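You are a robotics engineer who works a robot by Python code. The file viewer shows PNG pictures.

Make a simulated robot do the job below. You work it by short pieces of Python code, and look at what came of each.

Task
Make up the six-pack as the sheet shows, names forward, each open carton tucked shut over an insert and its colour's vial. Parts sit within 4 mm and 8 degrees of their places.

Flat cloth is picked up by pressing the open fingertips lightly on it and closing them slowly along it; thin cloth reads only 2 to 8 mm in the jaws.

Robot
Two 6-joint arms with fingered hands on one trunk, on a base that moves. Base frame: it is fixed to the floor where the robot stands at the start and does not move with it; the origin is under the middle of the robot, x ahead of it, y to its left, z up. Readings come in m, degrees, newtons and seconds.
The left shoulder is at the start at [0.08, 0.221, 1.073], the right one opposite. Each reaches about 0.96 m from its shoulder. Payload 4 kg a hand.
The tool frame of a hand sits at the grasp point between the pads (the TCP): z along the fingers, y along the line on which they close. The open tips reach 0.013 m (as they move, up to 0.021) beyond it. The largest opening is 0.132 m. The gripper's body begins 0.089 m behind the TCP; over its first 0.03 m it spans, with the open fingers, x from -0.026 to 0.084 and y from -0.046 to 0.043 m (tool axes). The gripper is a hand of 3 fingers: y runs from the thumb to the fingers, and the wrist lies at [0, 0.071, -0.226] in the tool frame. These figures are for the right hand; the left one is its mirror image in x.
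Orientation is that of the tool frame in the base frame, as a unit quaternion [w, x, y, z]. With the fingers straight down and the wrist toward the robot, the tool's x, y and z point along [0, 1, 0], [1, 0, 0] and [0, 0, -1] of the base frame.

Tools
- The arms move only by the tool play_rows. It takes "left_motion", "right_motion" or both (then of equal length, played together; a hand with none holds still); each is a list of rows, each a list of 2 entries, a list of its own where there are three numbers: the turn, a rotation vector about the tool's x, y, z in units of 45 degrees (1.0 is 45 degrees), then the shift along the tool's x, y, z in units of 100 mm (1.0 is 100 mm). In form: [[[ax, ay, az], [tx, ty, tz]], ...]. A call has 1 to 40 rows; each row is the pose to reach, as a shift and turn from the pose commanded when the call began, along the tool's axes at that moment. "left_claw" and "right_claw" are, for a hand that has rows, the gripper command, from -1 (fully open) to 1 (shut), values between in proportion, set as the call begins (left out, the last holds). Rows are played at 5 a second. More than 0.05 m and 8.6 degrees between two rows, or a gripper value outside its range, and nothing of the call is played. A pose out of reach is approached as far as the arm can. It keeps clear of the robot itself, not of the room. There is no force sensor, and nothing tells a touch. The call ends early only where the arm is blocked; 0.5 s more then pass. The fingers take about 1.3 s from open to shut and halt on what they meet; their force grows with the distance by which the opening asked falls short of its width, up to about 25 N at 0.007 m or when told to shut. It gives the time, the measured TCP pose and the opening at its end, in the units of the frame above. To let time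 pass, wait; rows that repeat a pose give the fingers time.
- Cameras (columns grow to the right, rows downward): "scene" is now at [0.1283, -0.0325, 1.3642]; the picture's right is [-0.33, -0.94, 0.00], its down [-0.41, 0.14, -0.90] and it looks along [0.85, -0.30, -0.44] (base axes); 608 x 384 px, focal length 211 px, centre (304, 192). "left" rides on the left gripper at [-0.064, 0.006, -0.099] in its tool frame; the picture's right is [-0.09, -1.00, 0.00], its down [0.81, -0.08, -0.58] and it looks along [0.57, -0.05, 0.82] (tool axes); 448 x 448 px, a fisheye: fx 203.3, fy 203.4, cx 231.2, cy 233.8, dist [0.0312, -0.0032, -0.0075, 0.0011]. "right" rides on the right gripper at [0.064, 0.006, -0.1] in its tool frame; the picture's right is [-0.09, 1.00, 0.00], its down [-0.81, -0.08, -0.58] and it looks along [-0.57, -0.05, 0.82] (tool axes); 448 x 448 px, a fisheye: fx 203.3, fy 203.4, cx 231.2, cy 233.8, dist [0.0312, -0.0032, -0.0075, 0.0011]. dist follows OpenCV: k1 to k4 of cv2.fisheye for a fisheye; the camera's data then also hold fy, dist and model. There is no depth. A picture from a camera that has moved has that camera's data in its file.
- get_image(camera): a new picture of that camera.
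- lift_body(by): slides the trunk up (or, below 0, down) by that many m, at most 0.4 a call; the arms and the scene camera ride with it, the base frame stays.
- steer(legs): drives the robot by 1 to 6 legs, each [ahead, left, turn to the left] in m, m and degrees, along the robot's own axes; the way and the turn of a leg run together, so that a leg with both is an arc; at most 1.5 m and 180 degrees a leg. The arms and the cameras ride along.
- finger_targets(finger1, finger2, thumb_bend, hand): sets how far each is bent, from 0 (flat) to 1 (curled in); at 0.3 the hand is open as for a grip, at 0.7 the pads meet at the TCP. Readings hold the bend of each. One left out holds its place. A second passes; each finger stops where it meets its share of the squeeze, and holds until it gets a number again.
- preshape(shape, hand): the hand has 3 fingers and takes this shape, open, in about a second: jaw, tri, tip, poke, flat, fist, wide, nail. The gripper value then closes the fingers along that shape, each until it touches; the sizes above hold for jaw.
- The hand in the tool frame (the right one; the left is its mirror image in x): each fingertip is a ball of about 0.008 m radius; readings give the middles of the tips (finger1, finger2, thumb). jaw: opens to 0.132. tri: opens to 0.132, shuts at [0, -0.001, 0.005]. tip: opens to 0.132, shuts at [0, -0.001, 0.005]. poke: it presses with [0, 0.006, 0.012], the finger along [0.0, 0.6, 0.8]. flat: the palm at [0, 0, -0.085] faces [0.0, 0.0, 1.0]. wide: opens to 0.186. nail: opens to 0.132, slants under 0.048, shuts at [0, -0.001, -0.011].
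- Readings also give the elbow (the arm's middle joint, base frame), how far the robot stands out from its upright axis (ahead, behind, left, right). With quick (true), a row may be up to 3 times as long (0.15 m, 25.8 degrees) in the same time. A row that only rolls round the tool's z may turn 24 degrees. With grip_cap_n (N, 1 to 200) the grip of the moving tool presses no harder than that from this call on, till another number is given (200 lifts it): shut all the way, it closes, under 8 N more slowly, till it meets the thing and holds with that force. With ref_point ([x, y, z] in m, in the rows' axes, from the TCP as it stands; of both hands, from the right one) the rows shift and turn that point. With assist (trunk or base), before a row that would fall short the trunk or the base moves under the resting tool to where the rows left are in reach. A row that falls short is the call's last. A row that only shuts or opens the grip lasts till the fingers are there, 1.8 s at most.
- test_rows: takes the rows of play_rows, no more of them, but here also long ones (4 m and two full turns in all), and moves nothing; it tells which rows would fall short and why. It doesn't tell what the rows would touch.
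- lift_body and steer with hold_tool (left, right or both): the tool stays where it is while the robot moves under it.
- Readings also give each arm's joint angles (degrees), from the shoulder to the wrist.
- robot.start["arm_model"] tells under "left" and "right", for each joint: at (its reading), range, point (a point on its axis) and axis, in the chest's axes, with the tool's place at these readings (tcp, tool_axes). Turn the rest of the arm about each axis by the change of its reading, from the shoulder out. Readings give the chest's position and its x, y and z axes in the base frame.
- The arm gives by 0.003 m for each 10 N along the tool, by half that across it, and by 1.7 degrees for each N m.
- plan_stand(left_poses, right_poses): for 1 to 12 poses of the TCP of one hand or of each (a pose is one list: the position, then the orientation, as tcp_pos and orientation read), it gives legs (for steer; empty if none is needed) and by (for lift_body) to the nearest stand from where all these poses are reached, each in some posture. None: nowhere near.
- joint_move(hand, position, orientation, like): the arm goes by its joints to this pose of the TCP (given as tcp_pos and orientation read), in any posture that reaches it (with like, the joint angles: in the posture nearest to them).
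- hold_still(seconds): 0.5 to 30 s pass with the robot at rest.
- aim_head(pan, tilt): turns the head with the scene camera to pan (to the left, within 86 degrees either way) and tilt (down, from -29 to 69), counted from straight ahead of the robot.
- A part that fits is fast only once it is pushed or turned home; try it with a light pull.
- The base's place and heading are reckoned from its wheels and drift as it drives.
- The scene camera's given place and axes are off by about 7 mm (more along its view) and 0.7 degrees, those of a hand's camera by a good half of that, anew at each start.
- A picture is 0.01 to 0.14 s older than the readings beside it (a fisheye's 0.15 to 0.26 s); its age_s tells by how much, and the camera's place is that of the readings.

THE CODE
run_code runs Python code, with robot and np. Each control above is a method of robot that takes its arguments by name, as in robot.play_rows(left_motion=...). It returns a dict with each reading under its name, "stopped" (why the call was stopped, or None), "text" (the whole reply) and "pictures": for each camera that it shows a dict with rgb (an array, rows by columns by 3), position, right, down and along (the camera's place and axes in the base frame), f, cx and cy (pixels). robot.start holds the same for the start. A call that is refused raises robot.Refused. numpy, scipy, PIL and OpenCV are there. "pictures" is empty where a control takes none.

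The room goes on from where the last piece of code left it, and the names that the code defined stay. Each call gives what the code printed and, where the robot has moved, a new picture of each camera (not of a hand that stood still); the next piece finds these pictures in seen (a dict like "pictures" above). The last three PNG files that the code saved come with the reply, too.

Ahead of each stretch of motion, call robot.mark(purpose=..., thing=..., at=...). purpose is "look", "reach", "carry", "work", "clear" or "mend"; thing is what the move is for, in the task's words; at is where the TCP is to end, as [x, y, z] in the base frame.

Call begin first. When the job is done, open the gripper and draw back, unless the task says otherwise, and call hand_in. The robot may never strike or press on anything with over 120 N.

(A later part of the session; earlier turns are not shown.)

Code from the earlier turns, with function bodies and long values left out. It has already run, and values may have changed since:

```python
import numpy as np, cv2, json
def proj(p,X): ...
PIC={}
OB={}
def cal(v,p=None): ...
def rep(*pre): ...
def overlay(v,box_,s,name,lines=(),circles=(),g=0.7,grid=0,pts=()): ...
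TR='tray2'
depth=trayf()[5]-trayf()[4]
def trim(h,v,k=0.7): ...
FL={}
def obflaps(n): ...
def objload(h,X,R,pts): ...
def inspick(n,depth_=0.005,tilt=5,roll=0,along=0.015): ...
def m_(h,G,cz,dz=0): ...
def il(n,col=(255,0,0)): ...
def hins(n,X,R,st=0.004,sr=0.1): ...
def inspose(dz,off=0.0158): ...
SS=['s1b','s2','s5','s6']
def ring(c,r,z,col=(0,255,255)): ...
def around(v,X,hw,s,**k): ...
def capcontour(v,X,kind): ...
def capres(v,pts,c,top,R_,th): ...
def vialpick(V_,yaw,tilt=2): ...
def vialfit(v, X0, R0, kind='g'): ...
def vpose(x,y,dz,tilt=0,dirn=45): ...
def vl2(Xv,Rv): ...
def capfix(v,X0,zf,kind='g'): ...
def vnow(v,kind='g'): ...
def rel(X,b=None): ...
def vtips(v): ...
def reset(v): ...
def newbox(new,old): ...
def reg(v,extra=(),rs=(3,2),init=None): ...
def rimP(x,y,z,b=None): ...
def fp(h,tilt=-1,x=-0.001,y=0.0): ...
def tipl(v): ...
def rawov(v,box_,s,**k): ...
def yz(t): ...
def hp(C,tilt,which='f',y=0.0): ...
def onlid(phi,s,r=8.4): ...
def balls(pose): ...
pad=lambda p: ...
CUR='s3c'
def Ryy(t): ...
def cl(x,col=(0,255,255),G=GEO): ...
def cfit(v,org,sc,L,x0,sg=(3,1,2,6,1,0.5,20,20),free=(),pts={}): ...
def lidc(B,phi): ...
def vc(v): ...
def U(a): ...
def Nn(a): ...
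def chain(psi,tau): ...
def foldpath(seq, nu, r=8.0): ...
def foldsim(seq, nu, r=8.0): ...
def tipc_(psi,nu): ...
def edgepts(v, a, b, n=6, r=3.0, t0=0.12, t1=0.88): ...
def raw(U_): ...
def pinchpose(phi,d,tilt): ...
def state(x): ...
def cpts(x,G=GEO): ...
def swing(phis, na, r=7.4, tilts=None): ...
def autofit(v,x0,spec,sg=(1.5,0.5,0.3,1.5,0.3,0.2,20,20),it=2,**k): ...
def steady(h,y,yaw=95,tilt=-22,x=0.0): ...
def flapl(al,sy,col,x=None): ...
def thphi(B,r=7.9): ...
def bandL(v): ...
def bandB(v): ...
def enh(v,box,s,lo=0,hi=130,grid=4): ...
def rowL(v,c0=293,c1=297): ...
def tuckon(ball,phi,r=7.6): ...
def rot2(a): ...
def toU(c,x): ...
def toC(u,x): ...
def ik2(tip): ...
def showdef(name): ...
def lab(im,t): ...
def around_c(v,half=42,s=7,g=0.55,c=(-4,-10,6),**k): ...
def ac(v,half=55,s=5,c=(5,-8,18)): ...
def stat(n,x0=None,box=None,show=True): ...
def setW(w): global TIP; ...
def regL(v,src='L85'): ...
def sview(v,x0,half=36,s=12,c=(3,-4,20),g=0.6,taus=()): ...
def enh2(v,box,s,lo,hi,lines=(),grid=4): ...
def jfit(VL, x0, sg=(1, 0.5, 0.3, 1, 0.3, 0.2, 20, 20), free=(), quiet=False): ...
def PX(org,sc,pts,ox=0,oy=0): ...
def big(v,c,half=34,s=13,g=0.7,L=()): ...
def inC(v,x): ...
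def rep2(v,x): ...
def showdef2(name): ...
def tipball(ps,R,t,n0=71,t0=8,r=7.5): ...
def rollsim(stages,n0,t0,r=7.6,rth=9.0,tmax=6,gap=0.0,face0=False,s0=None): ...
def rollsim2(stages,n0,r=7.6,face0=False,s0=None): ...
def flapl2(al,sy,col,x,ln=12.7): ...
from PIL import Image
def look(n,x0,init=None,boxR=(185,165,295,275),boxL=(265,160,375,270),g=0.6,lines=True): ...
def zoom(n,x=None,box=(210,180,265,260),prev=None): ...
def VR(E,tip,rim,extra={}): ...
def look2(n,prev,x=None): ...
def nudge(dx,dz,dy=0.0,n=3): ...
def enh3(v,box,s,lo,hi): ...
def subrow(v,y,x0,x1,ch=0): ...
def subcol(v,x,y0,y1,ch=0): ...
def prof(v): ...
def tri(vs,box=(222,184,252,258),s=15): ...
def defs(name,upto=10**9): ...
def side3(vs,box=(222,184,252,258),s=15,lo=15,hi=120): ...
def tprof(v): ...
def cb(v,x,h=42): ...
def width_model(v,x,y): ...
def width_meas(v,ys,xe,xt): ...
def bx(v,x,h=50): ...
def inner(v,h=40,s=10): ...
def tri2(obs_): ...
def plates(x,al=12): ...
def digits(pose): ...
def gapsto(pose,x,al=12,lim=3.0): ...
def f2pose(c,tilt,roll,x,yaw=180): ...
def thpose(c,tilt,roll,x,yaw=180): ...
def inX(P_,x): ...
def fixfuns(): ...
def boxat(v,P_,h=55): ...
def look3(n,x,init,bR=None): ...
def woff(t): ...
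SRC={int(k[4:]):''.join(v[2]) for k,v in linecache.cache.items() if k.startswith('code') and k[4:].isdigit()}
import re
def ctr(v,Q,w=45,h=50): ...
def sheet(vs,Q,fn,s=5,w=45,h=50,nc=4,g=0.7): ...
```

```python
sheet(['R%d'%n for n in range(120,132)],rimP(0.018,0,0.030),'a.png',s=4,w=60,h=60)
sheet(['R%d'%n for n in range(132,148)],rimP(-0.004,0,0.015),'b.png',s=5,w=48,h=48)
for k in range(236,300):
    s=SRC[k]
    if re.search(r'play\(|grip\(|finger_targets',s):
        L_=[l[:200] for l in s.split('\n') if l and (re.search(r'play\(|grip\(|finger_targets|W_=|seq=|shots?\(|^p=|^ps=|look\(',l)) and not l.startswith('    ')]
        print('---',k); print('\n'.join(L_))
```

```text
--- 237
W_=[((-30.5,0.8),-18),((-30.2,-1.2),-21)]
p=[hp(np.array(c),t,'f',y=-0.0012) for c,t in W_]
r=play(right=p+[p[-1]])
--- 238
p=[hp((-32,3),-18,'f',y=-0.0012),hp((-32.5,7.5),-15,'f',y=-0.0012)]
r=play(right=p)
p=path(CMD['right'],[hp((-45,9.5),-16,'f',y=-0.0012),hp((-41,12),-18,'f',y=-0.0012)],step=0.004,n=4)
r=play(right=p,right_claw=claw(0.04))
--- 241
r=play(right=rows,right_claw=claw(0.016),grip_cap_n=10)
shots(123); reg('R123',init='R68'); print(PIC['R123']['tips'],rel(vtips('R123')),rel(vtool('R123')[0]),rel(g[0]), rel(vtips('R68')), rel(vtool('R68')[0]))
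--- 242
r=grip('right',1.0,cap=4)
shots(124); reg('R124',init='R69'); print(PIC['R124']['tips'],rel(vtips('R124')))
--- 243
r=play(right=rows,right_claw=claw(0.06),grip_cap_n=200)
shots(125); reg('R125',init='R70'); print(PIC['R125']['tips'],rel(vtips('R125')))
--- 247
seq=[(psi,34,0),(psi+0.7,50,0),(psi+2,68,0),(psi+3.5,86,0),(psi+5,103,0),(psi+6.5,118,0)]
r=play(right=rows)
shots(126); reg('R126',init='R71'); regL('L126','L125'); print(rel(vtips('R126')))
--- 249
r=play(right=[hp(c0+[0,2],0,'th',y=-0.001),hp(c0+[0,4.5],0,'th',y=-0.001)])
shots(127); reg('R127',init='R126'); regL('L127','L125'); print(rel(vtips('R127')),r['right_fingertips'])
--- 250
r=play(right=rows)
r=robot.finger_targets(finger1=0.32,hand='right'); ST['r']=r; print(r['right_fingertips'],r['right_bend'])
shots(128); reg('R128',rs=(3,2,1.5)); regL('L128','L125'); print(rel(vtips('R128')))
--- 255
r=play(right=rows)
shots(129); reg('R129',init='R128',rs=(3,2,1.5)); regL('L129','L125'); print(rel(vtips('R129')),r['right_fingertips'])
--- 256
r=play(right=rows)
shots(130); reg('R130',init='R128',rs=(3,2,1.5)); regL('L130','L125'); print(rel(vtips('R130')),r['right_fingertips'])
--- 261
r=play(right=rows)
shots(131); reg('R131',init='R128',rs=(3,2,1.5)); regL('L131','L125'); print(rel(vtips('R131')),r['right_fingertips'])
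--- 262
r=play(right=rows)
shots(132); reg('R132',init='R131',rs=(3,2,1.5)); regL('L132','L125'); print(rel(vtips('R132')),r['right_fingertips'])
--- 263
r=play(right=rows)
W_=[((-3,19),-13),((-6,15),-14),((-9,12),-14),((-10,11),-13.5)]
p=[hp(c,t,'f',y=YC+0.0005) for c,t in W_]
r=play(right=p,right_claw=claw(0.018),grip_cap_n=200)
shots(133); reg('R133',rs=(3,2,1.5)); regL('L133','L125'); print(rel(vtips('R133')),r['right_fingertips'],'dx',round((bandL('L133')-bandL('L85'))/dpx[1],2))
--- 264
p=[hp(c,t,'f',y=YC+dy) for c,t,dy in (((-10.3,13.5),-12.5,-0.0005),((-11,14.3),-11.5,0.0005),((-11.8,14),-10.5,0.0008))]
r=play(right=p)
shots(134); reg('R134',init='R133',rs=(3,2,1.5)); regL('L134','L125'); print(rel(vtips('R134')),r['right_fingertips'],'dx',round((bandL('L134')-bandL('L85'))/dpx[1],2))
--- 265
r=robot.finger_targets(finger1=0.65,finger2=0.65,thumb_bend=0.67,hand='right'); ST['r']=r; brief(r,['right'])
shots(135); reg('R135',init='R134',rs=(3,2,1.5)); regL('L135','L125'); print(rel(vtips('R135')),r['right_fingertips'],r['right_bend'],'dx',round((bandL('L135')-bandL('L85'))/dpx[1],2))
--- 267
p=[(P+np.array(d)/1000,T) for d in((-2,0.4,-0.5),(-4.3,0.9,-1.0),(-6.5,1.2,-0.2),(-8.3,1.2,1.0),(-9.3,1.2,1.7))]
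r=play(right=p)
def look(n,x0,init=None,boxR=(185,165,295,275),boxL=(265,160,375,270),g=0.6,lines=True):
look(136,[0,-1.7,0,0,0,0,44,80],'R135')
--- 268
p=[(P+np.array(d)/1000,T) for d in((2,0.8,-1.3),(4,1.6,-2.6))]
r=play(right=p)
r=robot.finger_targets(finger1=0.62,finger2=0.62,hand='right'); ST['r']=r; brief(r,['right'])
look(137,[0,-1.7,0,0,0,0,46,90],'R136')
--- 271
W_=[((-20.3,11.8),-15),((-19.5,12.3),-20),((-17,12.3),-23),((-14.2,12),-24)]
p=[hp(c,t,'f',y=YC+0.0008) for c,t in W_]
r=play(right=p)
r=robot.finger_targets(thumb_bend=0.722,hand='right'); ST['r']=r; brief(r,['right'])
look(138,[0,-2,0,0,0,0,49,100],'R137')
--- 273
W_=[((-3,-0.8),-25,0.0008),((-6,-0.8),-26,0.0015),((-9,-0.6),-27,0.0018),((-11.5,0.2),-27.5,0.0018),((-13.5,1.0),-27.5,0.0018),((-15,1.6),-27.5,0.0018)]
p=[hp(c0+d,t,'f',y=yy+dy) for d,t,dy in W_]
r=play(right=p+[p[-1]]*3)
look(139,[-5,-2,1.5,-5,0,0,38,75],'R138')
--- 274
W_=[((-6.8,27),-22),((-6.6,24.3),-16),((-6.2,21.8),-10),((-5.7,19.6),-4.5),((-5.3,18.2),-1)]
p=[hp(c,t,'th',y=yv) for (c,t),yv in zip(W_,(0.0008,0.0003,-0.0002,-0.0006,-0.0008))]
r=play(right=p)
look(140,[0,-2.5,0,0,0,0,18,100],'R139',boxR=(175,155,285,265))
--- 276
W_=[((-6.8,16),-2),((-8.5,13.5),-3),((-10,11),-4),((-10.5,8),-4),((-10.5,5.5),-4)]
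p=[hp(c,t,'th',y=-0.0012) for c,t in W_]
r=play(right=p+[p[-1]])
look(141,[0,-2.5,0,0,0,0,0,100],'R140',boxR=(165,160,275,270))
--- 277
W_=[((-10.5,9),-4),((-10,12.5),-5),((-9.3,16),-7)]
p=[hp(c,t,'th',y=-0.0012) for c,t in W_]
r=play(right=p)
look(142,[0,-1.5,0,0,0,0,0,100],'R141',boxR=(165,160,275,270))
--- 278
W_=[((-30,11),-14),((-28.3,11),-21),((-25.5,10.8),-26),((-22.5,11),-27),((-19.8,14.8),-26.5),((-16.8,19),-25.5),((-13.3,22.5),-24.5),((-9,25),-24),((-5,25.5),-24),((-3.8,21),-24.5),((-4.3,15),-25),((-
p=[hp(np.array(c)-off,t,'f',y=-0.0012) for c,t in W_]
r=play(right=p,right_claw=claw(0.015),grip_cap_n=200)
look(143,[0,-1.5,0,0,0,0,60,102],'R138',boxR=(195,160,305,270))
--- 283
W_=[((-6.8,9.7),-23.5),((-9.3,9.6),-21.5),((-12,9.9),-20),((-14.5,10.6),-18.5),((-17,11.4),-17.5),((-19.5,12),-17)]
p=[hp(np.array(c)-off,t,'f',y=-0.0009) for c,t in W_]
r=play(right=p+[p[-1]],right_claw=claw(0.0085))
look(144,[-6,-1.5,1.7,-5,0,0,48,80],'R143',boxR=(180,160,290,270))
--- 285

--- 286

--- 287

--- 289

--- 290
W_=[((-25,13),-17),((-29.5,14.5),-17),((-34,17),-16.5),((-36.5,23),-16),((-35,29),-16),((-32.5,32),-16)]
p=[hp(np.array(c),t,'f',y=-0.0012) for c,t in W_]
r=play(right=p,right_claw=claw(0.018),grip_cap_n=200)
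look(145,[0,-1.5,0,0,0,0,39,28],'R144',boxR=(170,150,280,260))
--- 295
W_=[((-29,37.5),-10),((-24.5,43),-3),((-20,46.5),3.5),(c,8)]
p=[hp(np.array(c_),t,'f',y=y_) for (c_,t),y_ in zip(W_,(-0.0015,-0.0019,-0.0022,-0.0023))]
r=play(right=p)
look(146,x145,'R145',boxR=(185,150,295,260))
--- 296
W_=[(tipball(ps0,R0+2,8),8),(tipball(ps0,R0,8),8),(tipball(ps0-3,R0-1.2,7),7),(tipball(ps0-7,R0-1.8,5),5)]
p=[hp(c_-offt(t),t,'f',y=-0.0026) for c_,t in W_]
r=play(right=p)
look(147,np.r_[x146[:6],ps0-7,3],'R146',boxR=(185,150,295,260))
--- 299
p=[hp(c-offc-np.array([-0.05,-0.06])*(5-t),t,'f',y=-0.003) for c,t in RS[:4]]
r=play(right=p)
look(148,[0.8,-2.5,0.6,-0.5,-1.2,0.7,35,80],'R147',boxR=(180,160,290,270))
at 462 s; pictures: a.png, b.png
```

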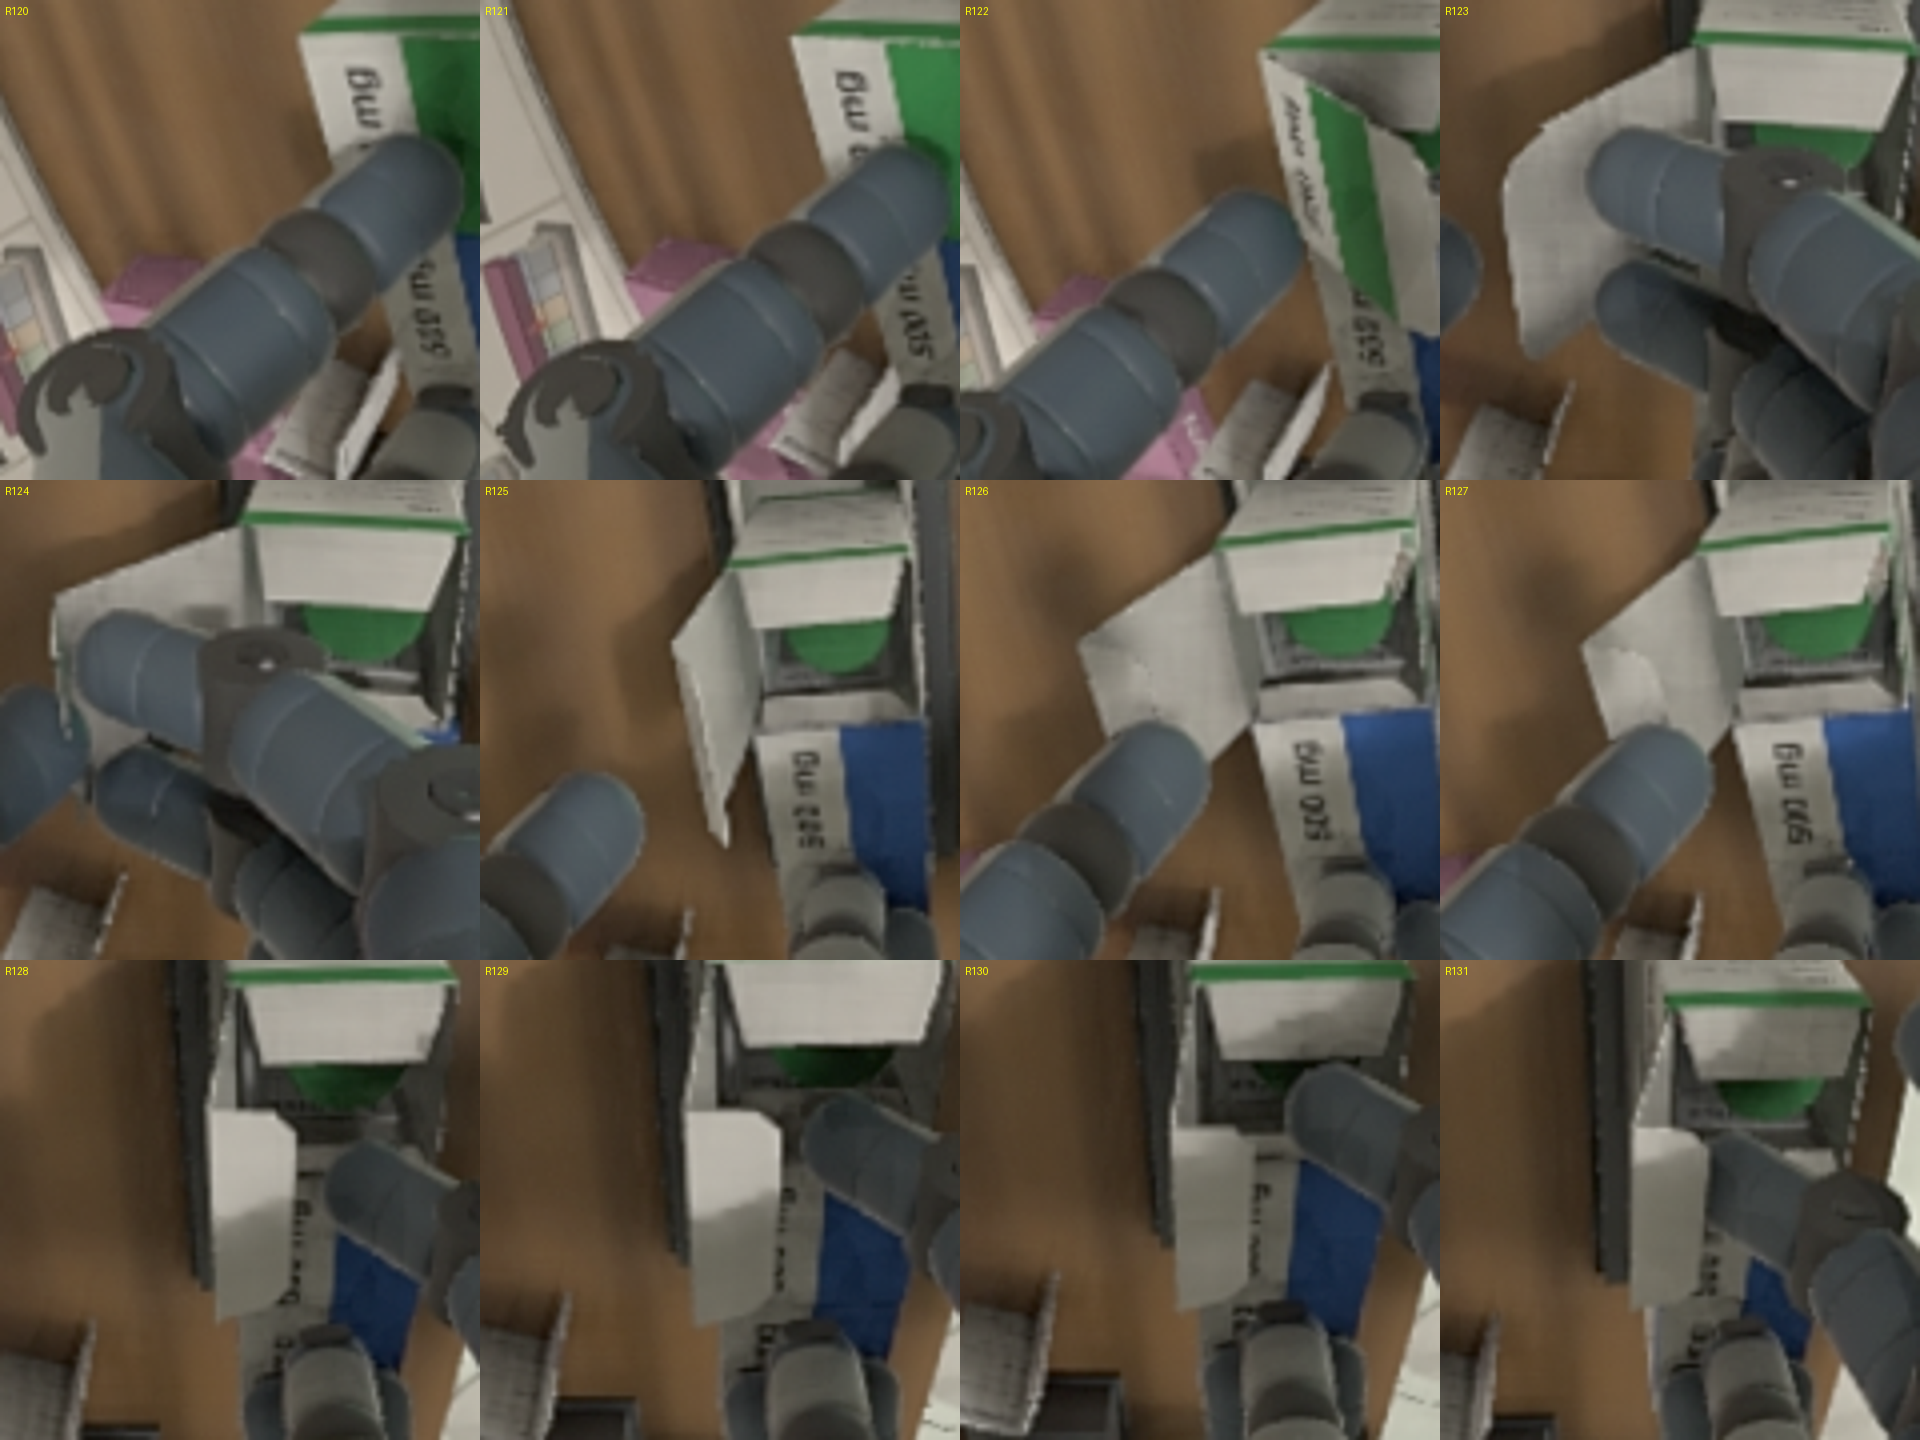

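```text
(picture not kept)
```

```python
for nm in ['edgepose','dipposes','refit','setheld','hpose','bpose','carry','gaps','trayf','path','jway','steps','clear','obbox','obflaps','obins','objrows','objload','steady','toolR','sol','mg','rimP','rel','flaps','fl','bl','el','regL','bandL']:
    try: showdef2(nm)
    except Exception as e: print(nm,'ERR',e)
print(fixfuns())
```

```text
for t1 in np.arange(tmax,-30,-0.25):\n            n_,s_,f_,g_,t_=n,s,face,g,t\n            for k in np.linspace(0,1,21)[1:]:\n                ph=p0+(p1-p0)*k; g2=ph-(u0+(u1-u0)*k); t2=t+(t1-t)*k\n                if not f_:\n                    n_+=t2-t_\n                    if n_-g2>=90: f_=True\n                else: s_+=r*np.radians((g2-g_)-(t2-t_))\n                g_,t_=g2,t2\n            E=H0+GEO['ll']*U(p1); c=E+s_*U(g_)+r*Nn(g_) if f_ else E+GEO['tl']*U(g_)+r*U(n_)\n            th=balls(hp(c,t1))[1]; d=(th-H0)@Nn(p1)\n            best=(c,t1,n_,s_,f_,g_,th,d)\n            if d>=rth+gap: break\n        c,t,n,s,face,g,th,d=best; out.append((c,t)); tip=E+GEO['tl']*U(g)\n        print('phi %.1f tau %.0f ball %s tilt %.1f n %.0f s %.1f thumb %s d %.1f sth %.1f tip %s'%(p1,u1,np.round(c,1),t,n,s,np.round(th,1),d,(th-H0)@U(p1),np.round(tip,1)))\n    return out"), 'rollsim2': (299, "def rollsim2(stages,n0,r=7.6,face0=False,s0=None):\n    out=[]; n=n0; t=stages[0][2]; s=s0 or GEO['tl']; face=face0; g=stages[0][0]-stages[0][1]\n    for a,b in zip(stages,stages[1:]):\n        for k in np.linspace(0,1,21)[1:]:\n            ph,ta,t2=np.array(a)*(1-k)+np.array(b)*k; g2=ph-ta\n            if not face:\n                n+=t2-t\n                if n-g2>=90: face=True\n            else: s+=r*np.radians((g2-g)-(t2-t))\n            g,t=g2,t2\n        E=H0+GEO['ll']*U(ph); c=E+s*U(g)+r*Nn(g) if face else E+GEO['tl']*U(g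)+r*U(n)\n        th=balls(hp(c,t))[1]; out.append((c,t))\n        print('phi %.1f tau %.0f ball %s tilt %.1f n %.0f s %.1f thumb %s d %.1f tip %s'%(ph,ta,np.round(c,1),t,n,s,np.round(th,1),(th-H0)@Nn(ph),np.round(E+GEO['tl']*U(g),1)))\n    return out"), 'flapl2': (313, 'def flapl2(al,sy,col,x,ln=12.7):\n    a=np.radians(al); _,O,R=cpts(x)\n    f=lambda X,s:O+R@np.array([X,sy*(18.6-s*np.cos(a)),0.0+s*np.sin(a)])/1000\n    P=[f(-16.9,0),f(-13.7,ln),f(13.8,ln),f(17,0)]\n    return [(P[i],P[i+1],col) for i in range(3)]'), 'zoom': (329, "def zoom(n,x=None,box=(210,180,265,260),prev=None):\n    v='R%d'%n\n    ims=[overlay(v,box,11,None,g=0.6,grid=10)]\n    if prev: ims=[overlay('R%d'%prev,box,11,None,g=0.6,grid=10)]+ims\n    if x is not None: ims.append(overlay(v,box,11,None,lines=cl(x),g=0.6,circles=vc(v)))\n    mosaic([ims],'b.png')"), 'VR': (331, "def VR(E,tip,rim,extra={}):\n    d={'BRT-FRT':PX(o,8,[(60,218),(230,219),(400,220)]),'eL-eR':PX(o2,11,E,605),'tL-tR':PX(o2,11,tip,605),'FRT-FLT':PX(o2,11,rim,605)}; d.update(extra); return d"), 'look2': (332, "def look2(n,prev,x=None):\n    v='R%d'%n; shots(n); reg(v,init='R%d'%prev,rs=(3,2,1.5)); regL('L%d'%n,'L163b'); r=ST['r']\n    print(rel(vtips(v)).tolist(),r['right_fingertips'],r['right_bend'],'dx',round((bandL('L%d'%n)-bandL('L163b'))/dpx[1],2))\n    zoom(n,x,prev=prev)"), 'nudge': (336, "def nudge(dx,dz,dy=0.0,n=3):\n    P,T=CMD['right']; d=np.array([dx,dy,dz])/1000\n    return play(right=[(P+d*min(1,(i+1)/(n-1.0)),T) for i in range(n)])"), 'enh3': (337, "def enh3(v,box,s,lo,hi):\n    a=PIC[v]['rgb'][box[1]:box[3],box[0]:box[2]].astype(np.float32)\n    a=cv2.resize(a,None,fx=s,fy=s,interpolation=cv2.INTER_CUBIC)\n    return Image.fromarray(np.clip((a-lo)/(hi-lo)*255,0,255).astype(np.uint8))"), 'subrow': (338, "def subrow(v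,y,x0,x1,ch=0):\n    a=PIC[v]['rgb'][y,x0:x1+1,ch].astype(float); lo,hi=a[0],a[-1]\n    return x0-0.5+np.sum(np.clip((a-hi)/(lo-hi),0,1))"), 'subcol': (338, "def subcol(v,x,y0,y1,ch=0):\n    a=PIC[v]['rgb'][y0:y1+1,x,ch].astype(float); lo,hi=a[0],a[-1]\n    return y0-0.5+np.sum(np.clip((a-hi)/(lo-hi),0,1))"), 'defs': (341, 'def defs(name,upto=10**9):\n    out=[]\n    for k in ks:\n        if k>upto: break\n        try: t=ast.parse(SRC[k])\n        except Exception: continue\n        for n in t.body:\n            if isinstance(n,ast.FunctionDef) and n.name==name: out.append((k,ast.get_source_segment(SRC[k],n)))\n    return out'), 'tprof': (345, "def tprof(v):\n    A=PIC[v]['rgb'].astype(float)\n    E_=np.mean([subrow(v,y,227,238) for y in(222,223,224,225,226)]); R_=np.mean([subrow(v,y,240,246) if A[y,246,0]<45 else subrow(v,y,239,245) for y in(222,223,224,225,226)])\n    print(v,np.round(A[222:227,234:249,0].mean(0)).astype(int),np.round(A[191:195,234:246,0].mean(0)).astype(int),'E',round(E_,2))"), 'side3': (342, "def side3(vs,box=(222,184,252,258),s=15,lo=15,hi=120):\n    ims=[enh3(v,box,s,lo,hi) for v in vs]\n    M_=Image.new('RGB',(sum(i.width for i in ims),ims[0].height)); x_=0\n    for i in ims: M_.paste(i,(x_,0)); x_+=i.width\n    M_.save('a.png')"), 'cb': (371, "def cb(v,x,h=42):\n    P=cpts(x)[0]; u=proj(cal(v),(P['eL']+P['eR'])/2)[0]; return (int(u[0])-22,int(u[1])-h,int(u[0])+30,int(u[1])+h-8)"), 'width_model': (372, "def width_model(v,x,y):\n    P=cpts(x)[0]; out=[]\n    for a,b in(('eR','eL'),('tR','tL')):\n        u=proj(cal(v),np.linspace(P[a],P[b],20)); out.append(np.interp(y,u[:,1],u[:,0]))\n    return out[1]-out[0]"), 'width_meas': (372, 'def width_meas(v,ys,xe,xt):\n    return np.mean([subrow(v,y,*xt)-subrow(v,y,*xe) for y in ys])'), 'inner': (375, 'def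 inner(v,h=40,s=10):\n    u=proj(cal(v),rimP(0,-0.002,-0.005))[0]; return (int(u[0])-h+8,int(u[1])-h+10,int(u[0])+h-8,int(u[1])+h-10)'), 'tri2': (376, "def tri2(obs_):\n    A_=np.zeros((3,3)); b_=np.zeros(3)\n    for v,(X,Y) in obs_.items():\n        p=cal(v); d=ray(p,X,Y); d=d/np.linalg.norm(d); M_=np.eye(3)-np.outer(d,d); A_+=M_; b_+=M_@p['position']\n    Q=np.linalg.solve(A_,b_); return rel(Q),[np.round(proj(cal(v),Q)[0]-u,1).tolist() for v,u in obs_.items()]"), 'plates': (378, "def plates(x,al=12):\n    P,O,R=cpts(x); out={}\n    def quad(a,b,c,d,n=16): \n        s_,t_=np.meshgrid(np.linspace(0,1,n),np.linspace(0,1,2*n)); s_,t_=s_.reshape(-1,1),t_.reshape(-1,1)\n        return (1-s_)*((1-t_)*a+t_*b)+s_*((1-t_)*d+t_*c)\n    out['lid']=quad(P['hR'],P['eR'],P['eL'],P['hL']); out['tuck']=np.r_[quad(P['nR'],P['mR'],P['mL'],P['nL']),quad(P['mR'],P['tR'],P['tL'],P['mL'],8)]\n    out['rim']=np.concatenate([np.linspace(P[a],P[b],40) for a,b in(('FRT','BRT'),('FRT','FLT'),('FLT','BLT'),('BLT','BRT'))])\n    c,s_=np.cos(np.radians(al)),np.sin(np.radians(al)); F=[]\n    for sy in(1,-1):\n        q=[O+R@np.array(v)/1000 for v in((17.3,sy*18.3,-0.7),(-16.5,sy*18.3,-0.7),(-12.2,sy*(18.3-12.7*c),-0.7+12.7*s_),(14.8,sy*(18.3-12.7*c),-0.7+12.7*s_))]; F.append(quad(*q,n=8))\n    out['flap']=np.concatenate(F); return out"), 'digits': (378, "def digits(pose):\n    P,T=pose; o={}\n    for k,c,sg in(('f1',[0.012,*TIP['f']],1),('f2',[-0.012,*TIP['f']],1),('th',[0,*TIP['th']],-1)):\n        c=np.array(c); u=np.array([0,sg*0.707,-0.707])\n        o[k]=(np.array([P+T@(c+u*t) for t in np.linspace(0,0.024,13)]),np.array([P+T@(c+[dx,0,0.0102]) for dx in(-0.004,0,0.004)]))\n    return o"), 'gapsto': (378, "def gapsto(pose,x,al=12,lim=3.0):\n    PL=plates(x,al); o={}\n    for k,(C,Nl) in digits(pose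).items():\n        for n,Q in PL.items():\n            d=np.linalg.norm(C[:,None]-Q[None],axis=2).min()*1000-7.1; dn=np.linalg.norm(Nl[:,None]-Q[None],axis=2).min()*1000-0.7\n            if d<lim: o[k+'-'+n]=round(d,1)\n            if dn<lim: o[k+'nail-'+n]=round(dn,1)\n    return o"), 'f2pose': (380, "def f2pose(c,tilt,roll,x,yaw=180):\n    P,O,R=cpts(x); T=toolR(yaw,tilt,roll); return O+R@np.array(c,float)/1000-T@[-0.012,*TIP['f']],T"), 'thpose': (381, "def thpose(c,tilt,roll,x,yaw=180):\n    P,O,R=cpts(x); T=toolR(yaw,tilt,roll); return O+R@np.array(c,float)/1000-T@[0,*TIP['th']],T"), 'inX': (381, 'def inX(P_,x):\n    _,O,R=cpts(x); return np.round((np.array(P_)-O)@R*1000,1)'), 'boxat': (384, 'def boxat(v,P_,h=55):\n    u=proj(cal(v),P_)[0]; return (int(u[0])-h,int(u[1])-h,int(u[0])+h,int(u[1])+h)'), 'fixfuns': (384, 'def fixfuns():\n    names={}\n    for k in ks:\n        try: t=ast.parse(SRC[k])\n        except Exception: continue\n        for n in t.body:\n            if isinstance(n,ast.FunctionDef): names[n.name]=(k,ast.get_source_segment(SRC[k],n))\n    bad=[n for n in names if not callable(globals().get(n))]\n    return bad,names')})
at 462 s; pictures: none, as the robot has not moved
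```

```python
print(fixfuns()[0])
for nm in ['edgepose','dipposes','refit','setheld','hpose','bpose','carry','gaps','trayf','path','jway','steps','clear','obbox','obflaps','obins','objrows','objload','steady','toolR','sol','mg','rimP','rel','flaps','fl','bl','el','regL','bandL','qs','track','tipc','same']:
    try: showdef2(nm)
    except Exception as e: print(nm,'ERR',e)
```

```text
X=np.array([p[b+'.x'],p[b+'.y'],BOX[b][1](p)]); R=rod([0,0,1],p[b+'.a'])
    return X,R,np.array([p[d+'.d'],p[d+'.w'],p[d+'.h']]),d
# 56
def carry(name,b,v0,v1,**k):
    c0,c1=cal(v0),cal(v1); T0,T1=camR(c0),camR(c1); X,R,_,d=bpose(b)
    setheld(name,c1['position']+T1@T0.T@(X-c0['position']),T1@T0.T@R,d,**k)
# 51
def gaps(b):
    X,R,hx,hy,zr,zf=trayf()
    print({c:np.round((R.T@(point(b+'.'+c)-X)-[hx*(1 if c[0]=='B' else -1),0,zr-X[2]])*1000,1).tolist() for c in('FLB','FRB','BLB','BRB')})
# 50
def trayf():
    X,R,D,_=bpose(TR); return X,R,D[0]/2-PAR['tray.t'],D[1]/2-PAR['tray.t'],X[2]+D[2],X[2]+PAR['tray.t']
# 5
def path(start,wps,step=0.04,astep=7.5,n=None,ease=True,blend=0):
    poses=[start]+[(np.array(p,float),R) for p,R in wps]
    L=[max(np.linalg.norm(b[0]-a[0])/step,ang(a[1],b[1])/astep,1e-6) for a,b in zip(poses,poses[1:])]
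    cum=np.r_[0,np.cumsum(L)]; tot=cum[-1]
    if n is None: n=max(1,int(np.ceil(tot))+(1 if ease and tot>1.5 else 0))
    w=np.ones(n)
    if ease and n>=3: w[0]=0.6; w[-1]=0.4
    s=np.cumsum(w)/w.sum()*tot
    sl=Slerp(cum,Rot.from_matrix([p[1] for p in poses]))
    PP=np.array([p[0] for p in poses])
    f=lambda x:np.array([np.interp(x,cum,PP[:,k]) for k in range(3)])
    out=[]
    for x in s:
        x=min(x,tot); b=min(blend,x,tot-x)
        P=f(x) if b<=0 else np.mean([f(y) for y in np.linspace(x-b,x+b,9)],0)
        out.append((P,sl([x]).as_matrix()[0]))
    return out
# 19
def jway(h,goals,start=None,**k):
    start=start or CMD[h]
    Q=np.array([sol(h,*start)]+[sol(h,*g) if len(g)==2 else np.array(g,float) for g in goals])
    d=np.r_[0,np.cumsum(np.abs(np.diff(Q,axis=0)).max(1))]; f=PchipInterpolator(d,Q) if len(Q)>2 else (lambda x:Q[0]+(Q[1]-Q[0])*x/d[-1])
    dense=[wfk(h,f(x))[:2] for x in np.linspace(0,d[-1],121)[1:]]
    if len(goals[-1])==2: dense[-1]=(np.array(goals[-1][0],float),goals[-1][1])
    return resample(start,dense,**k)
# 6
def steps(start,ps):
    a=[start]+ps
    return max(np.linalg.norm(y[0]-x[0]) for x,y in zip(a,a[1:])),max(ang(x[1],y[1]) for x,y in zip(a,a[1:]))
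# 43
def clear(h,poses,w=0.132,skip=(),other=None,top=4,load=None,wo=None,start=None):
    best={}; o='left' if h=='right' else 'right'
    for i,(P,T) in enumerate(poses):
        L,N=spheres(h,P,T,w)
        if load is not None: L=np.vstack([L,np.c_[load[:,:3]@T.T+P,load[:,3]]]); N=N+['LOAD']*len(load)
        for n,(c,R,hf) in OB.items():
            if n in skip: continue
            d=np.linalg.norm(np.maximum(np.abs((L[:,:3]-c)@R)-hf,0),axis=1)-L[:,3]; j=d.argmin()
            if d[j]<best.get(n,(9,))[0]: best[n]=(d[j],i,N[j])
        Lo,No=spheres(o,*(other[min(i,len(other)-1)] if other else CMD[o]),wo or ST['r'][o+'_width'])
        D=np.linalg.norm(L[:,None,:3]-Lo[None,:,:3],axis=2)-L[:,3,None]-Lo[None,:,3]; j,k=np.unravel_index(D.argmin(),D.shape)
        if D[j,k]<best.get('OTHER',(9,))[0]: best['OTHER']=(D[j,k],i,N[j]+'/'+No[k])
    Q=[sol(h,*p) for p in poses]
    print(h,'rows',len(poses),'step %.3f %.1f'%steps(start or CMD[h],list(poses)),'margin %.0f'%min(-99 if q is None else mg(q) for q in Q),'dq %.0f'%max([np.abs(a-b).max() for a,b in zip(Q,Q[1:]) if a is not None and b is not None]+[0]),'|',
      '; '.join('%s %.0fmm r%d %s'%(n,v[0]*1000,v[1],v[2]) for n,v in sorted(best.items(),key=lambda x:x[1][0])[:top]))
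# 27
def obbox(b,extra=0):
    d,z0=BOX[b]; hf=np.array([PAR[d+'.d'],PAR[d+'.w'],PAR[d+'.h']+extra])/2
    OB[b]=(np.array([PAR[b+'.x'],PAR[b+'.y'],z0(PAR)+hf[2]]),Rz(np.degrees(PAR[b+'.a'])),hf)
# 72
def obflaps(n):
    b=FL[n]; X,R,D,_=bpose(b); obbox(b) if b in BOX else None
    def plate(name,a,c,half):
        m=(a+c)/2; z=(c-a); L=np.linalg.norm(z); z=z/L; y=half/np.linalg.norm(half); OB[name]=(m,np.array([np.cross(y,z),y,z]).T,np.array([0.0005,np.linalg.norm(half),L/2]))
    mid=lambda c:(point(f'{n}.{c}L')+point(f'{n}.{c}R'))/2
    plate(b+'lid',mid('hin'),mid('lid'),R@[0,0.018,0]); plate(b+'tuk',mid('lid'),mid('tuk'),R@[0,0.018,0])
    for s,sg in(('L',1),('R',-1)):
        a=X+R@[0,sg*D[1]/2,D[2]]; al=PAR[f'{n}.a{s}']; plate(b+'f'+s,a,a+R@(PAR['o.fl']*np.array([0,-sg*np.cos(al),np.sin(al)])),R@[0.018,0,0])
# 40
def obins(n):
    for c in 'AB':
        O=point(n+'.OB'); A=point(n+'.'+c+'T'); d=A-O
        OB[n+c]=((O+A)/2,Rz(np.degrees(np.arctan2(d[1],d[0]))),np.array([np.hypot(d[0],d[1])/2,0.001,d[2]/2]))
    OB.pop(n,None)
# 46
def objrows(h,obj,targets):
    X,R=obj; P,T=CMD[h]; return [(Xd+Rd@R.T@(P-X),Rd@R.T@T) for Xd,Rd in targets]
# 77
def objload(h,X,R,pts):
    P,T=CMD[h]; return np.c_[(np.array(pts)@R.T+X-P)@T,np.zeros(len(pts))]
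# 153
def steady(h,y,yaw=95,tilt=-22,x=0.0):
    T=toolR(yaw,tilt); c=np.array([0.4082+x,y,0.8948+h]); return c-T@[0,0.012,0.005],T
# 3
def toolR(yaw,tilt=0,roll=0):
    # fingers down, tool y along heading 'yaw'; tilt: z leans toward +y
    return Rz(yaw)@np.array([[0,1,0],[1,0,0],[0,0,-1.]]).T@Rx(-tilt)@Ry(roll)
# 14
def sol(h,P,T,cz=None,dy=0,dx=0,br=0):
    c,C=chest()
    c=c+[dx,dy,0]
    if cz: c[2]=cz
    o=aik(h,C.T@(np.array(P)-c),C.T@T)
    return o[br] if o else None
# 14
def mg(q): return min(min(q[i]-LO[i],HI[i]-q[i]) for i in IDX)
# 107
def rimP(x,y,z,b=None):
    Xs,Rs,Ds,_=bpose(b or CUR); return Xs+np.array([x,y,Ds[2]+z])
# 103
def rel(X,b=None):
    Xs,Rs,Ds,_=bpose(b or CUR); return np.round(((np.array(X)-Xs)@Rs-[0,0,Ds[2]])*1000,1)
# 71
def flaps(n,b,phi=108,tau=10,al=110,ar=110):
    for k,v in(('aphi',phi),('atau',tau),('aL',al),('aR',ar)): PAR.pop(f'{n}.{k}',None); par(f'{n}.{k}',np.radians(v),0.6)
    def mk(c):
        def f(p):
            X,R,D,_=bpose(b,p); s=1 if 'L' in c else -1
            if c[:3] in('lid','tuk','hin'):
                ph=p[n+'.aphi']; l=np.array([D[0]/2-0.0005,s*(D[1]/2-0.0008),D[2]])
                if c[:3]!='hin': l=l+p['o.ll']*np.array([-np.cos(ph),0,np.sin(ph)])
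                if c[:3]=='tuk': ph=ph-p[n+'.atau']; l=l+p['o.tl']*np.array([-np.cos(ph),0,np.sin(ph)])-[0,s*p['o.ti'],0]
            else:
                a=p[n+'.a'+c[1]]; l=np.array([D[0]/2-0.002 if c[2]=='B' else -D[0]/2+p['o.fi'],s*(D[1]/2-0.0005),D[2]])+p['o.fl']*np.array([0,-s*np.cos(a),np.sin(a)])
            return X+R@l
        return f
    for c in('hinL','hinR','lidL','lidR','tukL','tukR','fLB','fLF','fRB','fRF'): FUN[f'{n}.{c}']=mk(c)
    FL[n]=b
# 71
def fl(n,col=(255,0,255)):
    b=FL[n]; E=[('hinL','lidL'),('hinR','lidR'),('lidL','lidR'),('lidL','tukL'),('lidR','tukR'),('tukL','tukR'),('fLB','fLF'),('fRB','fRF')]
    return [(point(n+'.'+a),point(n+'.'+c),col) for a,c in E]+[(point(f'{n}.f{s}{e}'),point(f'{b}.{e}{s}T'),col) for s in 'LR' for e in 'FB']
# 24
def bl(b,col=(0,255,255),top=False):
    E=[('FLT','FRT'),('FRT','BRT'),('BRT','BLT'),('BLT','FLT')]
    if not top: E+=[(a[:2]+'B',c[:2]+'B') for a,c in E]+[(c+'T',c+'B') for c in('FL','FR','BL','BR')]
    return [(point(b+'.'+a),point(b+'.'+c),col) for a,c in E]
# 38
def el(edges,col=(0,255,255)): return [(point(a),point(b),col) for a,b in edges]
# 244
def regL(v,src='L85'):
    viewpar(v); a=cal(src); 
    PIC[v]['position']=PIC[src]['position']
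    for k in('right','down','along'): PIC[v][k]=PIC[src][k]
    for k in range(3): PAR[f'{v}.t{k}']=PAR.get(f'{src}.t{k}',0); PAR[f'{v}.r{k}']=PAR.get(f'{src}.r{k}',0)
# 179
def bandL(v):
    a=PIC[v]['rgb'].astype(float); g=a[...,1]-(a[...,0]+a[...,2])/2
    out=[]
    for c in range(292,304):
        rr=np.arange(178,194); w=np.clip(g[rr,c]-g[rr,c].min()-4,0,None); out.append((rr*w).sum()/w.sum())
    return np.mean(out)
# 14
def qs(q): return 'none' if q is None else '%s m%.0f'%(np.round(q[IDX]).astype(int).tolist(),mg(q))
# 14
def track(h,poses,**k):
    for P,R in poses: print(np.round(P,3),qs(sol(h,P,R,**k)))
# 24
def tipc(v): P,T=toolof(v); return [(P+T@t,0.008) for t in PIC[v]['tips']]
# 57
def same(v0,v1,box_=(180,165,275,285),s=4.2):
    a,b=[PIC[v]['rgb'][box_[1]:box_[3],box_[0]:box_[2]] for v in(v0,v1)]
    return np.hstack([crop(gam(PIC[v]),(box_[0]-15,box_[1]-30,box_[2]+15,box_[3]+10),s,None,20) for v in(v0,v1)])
at 462 s; pictures: none, as the robot has not moved
```

```python
for nm in ['edgepose','dipposes','refit','setheld','hpose','bpose','spheres','newbox','obs','auto','overlay']:
    showdef2(nm)
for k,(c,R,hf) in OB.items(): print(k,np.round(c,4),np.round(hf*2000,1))
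rep('orange','of','o','c','hz','ins1','s5','s6','s2','s1b',CUR,TR,'lid'); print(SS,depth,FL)
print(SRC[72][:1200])
```

```text
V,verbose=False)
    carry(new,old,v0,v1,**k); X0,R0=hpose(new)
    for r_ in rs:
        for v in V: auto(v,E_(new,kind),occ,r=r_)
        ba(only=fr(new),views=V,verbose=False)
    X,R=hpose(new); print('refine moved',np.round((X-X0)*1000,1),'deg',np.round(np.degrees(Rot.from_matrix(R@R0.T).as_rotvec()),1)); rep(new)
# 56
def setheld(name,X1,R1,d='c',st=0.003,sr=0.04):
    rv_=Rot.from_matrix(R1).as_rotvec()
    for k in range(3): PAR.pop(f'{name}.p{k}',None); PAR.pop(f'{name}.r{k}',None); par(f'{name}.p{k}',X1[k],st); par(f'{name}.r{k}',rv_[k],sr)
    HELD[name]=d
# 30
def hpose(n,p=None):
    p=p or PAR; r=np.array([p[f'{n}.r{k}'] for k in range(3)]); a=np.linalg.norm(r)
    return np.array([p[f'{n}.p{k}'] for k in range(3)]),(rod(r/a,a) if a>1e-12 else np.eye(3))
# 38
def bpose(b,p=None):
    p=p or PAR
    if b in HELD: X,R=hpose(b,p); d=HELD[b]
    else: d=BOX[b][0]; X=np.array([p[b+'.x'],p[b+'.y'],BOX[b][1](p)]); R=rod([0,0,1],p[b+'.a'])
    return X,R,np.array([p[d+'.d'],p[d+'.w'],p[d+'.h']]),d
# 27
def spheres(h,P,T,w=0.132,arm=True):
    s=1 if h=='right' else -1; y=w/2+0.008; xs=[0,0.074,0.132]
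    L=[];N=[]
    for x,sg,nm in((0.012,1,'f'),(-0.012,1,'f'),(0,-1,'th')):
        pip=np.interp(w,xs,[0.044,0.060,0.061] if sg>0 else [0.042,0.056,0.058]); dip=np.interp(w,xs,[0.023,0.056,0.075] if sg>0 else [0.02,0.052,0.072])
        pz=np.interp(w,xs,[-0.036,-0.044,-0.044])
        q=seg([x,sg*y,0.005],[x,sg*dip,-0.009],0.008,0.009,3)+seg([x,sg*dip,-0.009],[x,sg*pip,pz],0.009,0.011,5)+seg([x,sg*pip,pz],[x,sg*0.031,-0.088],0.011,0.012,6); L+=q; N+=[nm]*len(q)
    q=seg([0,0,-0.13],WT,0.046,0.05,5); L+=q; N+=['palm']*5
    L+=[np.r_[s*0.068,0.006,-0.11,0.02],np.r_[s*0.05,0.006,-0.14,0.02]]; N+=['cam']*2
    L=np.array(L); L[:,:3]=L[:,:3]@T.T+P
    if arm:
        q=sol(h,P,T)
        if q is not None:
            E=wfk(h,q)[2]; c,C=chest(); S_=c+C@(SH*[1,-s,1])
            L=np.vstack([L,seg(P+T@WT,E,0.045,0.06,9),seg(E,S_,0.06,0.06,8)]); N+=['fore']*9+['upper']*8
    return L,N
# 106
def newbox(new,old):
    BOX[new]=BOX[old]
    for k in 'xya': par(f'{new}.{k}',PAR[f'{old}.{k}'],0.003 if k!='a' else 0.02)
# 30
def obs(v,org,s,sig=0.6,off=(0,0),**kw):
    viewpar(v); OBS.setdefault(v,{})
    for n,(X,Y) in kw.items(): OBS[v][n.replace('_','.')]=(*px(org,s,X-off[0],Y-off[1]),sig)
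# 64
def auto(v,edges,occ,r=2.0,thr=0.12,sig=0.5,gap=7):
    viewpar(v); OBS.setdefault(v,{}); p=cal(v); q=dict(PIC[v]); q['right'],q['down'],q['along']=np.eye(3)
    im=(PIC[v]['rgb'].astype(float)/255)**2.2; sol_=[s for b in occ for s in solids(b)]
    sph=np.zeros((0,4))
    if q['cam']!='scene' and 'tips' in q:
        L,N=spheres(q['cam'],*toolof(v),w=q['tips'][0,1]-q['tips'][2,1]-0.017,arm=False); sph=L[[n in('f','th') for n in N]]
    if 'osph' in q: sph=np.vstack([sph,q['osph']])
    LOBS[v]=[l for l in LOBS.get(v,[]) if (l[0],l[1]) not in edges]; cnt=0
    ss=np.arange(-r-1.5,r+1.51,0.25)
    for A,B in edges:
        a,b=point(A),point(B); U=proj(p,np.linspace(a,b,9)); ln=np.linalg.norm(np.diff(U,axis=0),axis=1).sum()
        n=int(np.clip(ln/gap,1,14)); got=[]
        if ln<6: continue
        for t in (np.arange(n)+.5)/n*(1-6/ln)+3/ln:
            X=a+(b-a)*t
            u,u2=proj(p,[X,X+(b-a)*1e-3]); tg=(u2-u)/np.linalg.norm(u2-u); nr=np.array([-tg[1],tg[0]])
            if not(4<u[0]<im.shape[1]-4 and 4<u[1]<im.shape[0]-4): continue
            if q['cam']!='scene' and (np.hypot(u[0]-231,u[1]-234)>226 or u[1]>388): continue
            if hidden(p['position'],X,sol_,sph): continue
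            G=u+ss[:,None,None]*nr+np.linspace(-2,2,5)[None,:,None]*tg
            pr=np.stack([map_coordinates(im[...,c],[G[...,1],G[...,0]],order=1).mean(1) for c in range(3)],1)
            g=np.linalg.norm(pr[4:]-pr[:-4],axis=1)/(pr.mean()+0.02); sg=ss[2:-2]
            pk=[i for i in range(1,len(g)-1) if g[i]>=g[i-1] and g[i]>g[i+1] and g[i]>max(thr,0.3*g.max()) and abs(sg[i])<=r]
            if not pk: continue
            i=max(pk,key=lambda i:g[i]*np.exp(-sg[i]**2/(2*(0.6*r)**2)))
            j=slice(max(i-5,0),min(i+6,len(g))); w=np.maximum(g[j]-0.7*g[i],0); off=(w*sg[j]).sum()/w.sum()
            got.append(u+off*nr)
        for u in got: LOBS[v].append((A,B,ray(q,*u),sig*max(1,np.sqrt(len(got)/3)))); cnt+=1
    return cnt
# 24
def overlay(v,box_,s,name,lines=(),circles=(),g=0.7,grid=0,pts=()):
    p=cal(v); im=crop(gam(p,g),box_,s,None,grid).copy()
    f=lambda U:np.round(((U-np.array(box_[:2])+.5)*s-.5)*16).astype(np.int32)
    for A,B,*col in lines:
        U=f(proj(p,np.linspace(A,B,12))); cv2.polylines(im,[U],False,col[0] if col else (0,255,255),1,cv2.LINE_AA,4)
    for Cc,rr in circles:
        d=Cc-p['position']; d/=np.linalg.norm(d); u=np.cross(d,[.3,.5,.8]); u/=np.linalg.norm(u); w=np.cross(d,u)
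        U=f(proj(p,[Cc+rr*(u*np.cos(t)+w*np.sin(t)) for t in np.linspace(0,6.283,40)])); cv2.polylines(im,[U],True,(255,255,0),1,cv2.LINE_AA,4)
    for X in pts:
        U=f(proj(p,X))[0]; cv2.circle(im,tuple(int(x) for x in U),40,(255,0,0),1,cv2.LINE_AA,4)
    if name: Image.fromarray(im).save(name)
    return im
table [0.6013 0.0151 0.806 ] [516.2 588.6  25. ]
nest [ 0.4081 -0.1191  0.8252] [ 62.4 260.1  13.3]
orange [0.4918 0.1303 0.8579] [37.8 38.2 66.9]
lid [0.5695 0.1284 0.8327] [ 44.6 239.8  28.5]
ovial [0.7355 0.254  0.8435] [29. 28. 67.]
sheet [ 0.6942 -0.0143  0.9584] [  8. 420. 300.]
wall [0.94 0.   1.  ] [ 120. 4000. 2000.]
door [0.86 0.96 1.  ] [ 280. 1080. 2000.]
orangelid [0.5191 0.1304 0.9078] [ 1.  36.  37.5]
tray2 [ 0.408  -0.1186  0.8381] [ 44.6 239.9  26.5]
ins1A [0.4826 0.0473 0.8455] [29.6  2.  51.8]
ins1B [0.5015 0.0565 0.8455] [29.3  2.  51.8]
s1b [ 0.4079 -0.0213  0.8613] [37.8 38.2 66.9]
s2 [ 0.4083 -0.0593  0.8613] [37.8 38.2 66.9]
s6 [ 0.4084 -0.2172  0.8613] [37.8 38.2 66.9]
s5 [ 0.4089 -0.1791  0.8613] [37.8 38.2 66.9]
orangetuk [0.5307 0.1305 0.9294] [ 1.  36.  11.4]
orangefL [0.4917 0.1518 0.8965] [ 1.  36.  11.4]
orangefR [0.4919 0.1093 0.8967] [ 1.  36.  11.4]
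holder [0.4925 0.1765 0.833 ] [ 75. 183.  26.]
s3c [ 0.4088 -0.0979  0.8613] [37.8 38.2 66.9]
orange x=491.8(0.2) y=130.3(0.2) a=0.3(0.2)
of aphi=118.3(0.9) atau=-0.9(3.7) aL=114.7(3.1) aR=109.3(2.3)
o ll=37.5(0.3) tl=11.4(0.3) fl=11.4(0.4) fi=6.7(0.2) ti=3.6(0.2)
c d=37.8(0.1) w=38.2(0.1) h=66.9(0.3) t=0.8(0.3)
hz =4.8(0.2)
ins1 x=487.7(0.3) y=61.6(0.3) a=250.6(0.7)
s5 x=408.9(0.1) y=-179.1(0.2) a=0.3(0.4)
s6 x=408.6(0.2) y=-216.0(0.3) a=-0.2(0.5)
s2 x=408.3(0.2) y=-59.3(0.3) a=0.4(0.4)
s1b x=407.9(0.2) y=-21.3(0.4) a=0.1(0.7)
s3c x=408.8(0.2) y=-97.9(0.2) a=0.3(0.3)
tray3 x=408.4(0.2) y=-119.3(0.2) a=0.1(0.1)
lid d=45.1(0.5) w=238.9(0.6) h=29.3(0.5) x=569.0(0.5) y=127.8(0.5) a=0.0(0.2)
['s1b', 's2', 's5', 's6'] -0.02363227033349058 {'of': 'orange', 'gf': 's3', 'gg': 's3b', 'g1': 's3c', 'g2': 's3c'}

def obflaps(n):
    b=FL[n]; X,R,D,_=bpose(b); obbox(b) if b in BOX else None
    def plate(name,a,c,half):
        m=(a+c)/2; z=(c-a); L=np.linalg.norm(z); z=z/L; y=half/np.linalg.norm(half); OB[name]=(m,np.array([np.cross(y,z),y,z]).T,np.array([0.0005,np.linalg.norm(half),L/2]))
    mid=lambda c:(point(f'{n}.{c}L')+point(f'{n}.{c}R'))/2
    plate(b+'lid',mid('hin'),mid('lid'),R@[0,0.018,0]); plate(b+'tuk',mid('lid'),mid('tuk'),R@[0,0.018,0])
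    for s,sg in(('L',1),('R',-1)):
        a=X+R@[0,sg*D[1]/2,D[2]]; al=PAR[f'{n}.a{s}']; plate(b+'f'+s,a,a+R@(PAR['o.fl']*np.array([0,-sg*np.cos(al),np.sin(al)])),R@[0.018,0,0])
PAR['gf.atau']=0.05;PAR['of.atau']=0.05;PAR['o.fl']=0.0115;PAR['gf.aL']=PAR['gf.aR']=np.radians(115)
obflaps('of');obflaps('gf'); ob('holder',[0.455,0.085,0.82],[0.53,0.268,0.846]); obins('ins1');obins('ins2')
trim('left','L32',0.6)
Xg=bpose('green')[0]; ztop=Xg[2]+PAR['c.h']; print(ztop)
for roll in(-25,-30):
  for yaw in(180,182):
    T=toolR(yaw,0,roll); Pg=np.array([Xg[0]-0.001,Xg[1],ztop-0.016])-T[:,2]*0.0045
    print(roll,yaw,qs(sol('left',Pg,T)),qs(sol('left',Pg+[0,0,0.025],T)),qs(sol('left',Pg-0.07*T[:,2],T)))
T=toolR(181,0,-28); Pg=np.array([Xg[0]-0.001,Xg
at 462 s; pictures: none, as the robot has not moved
```

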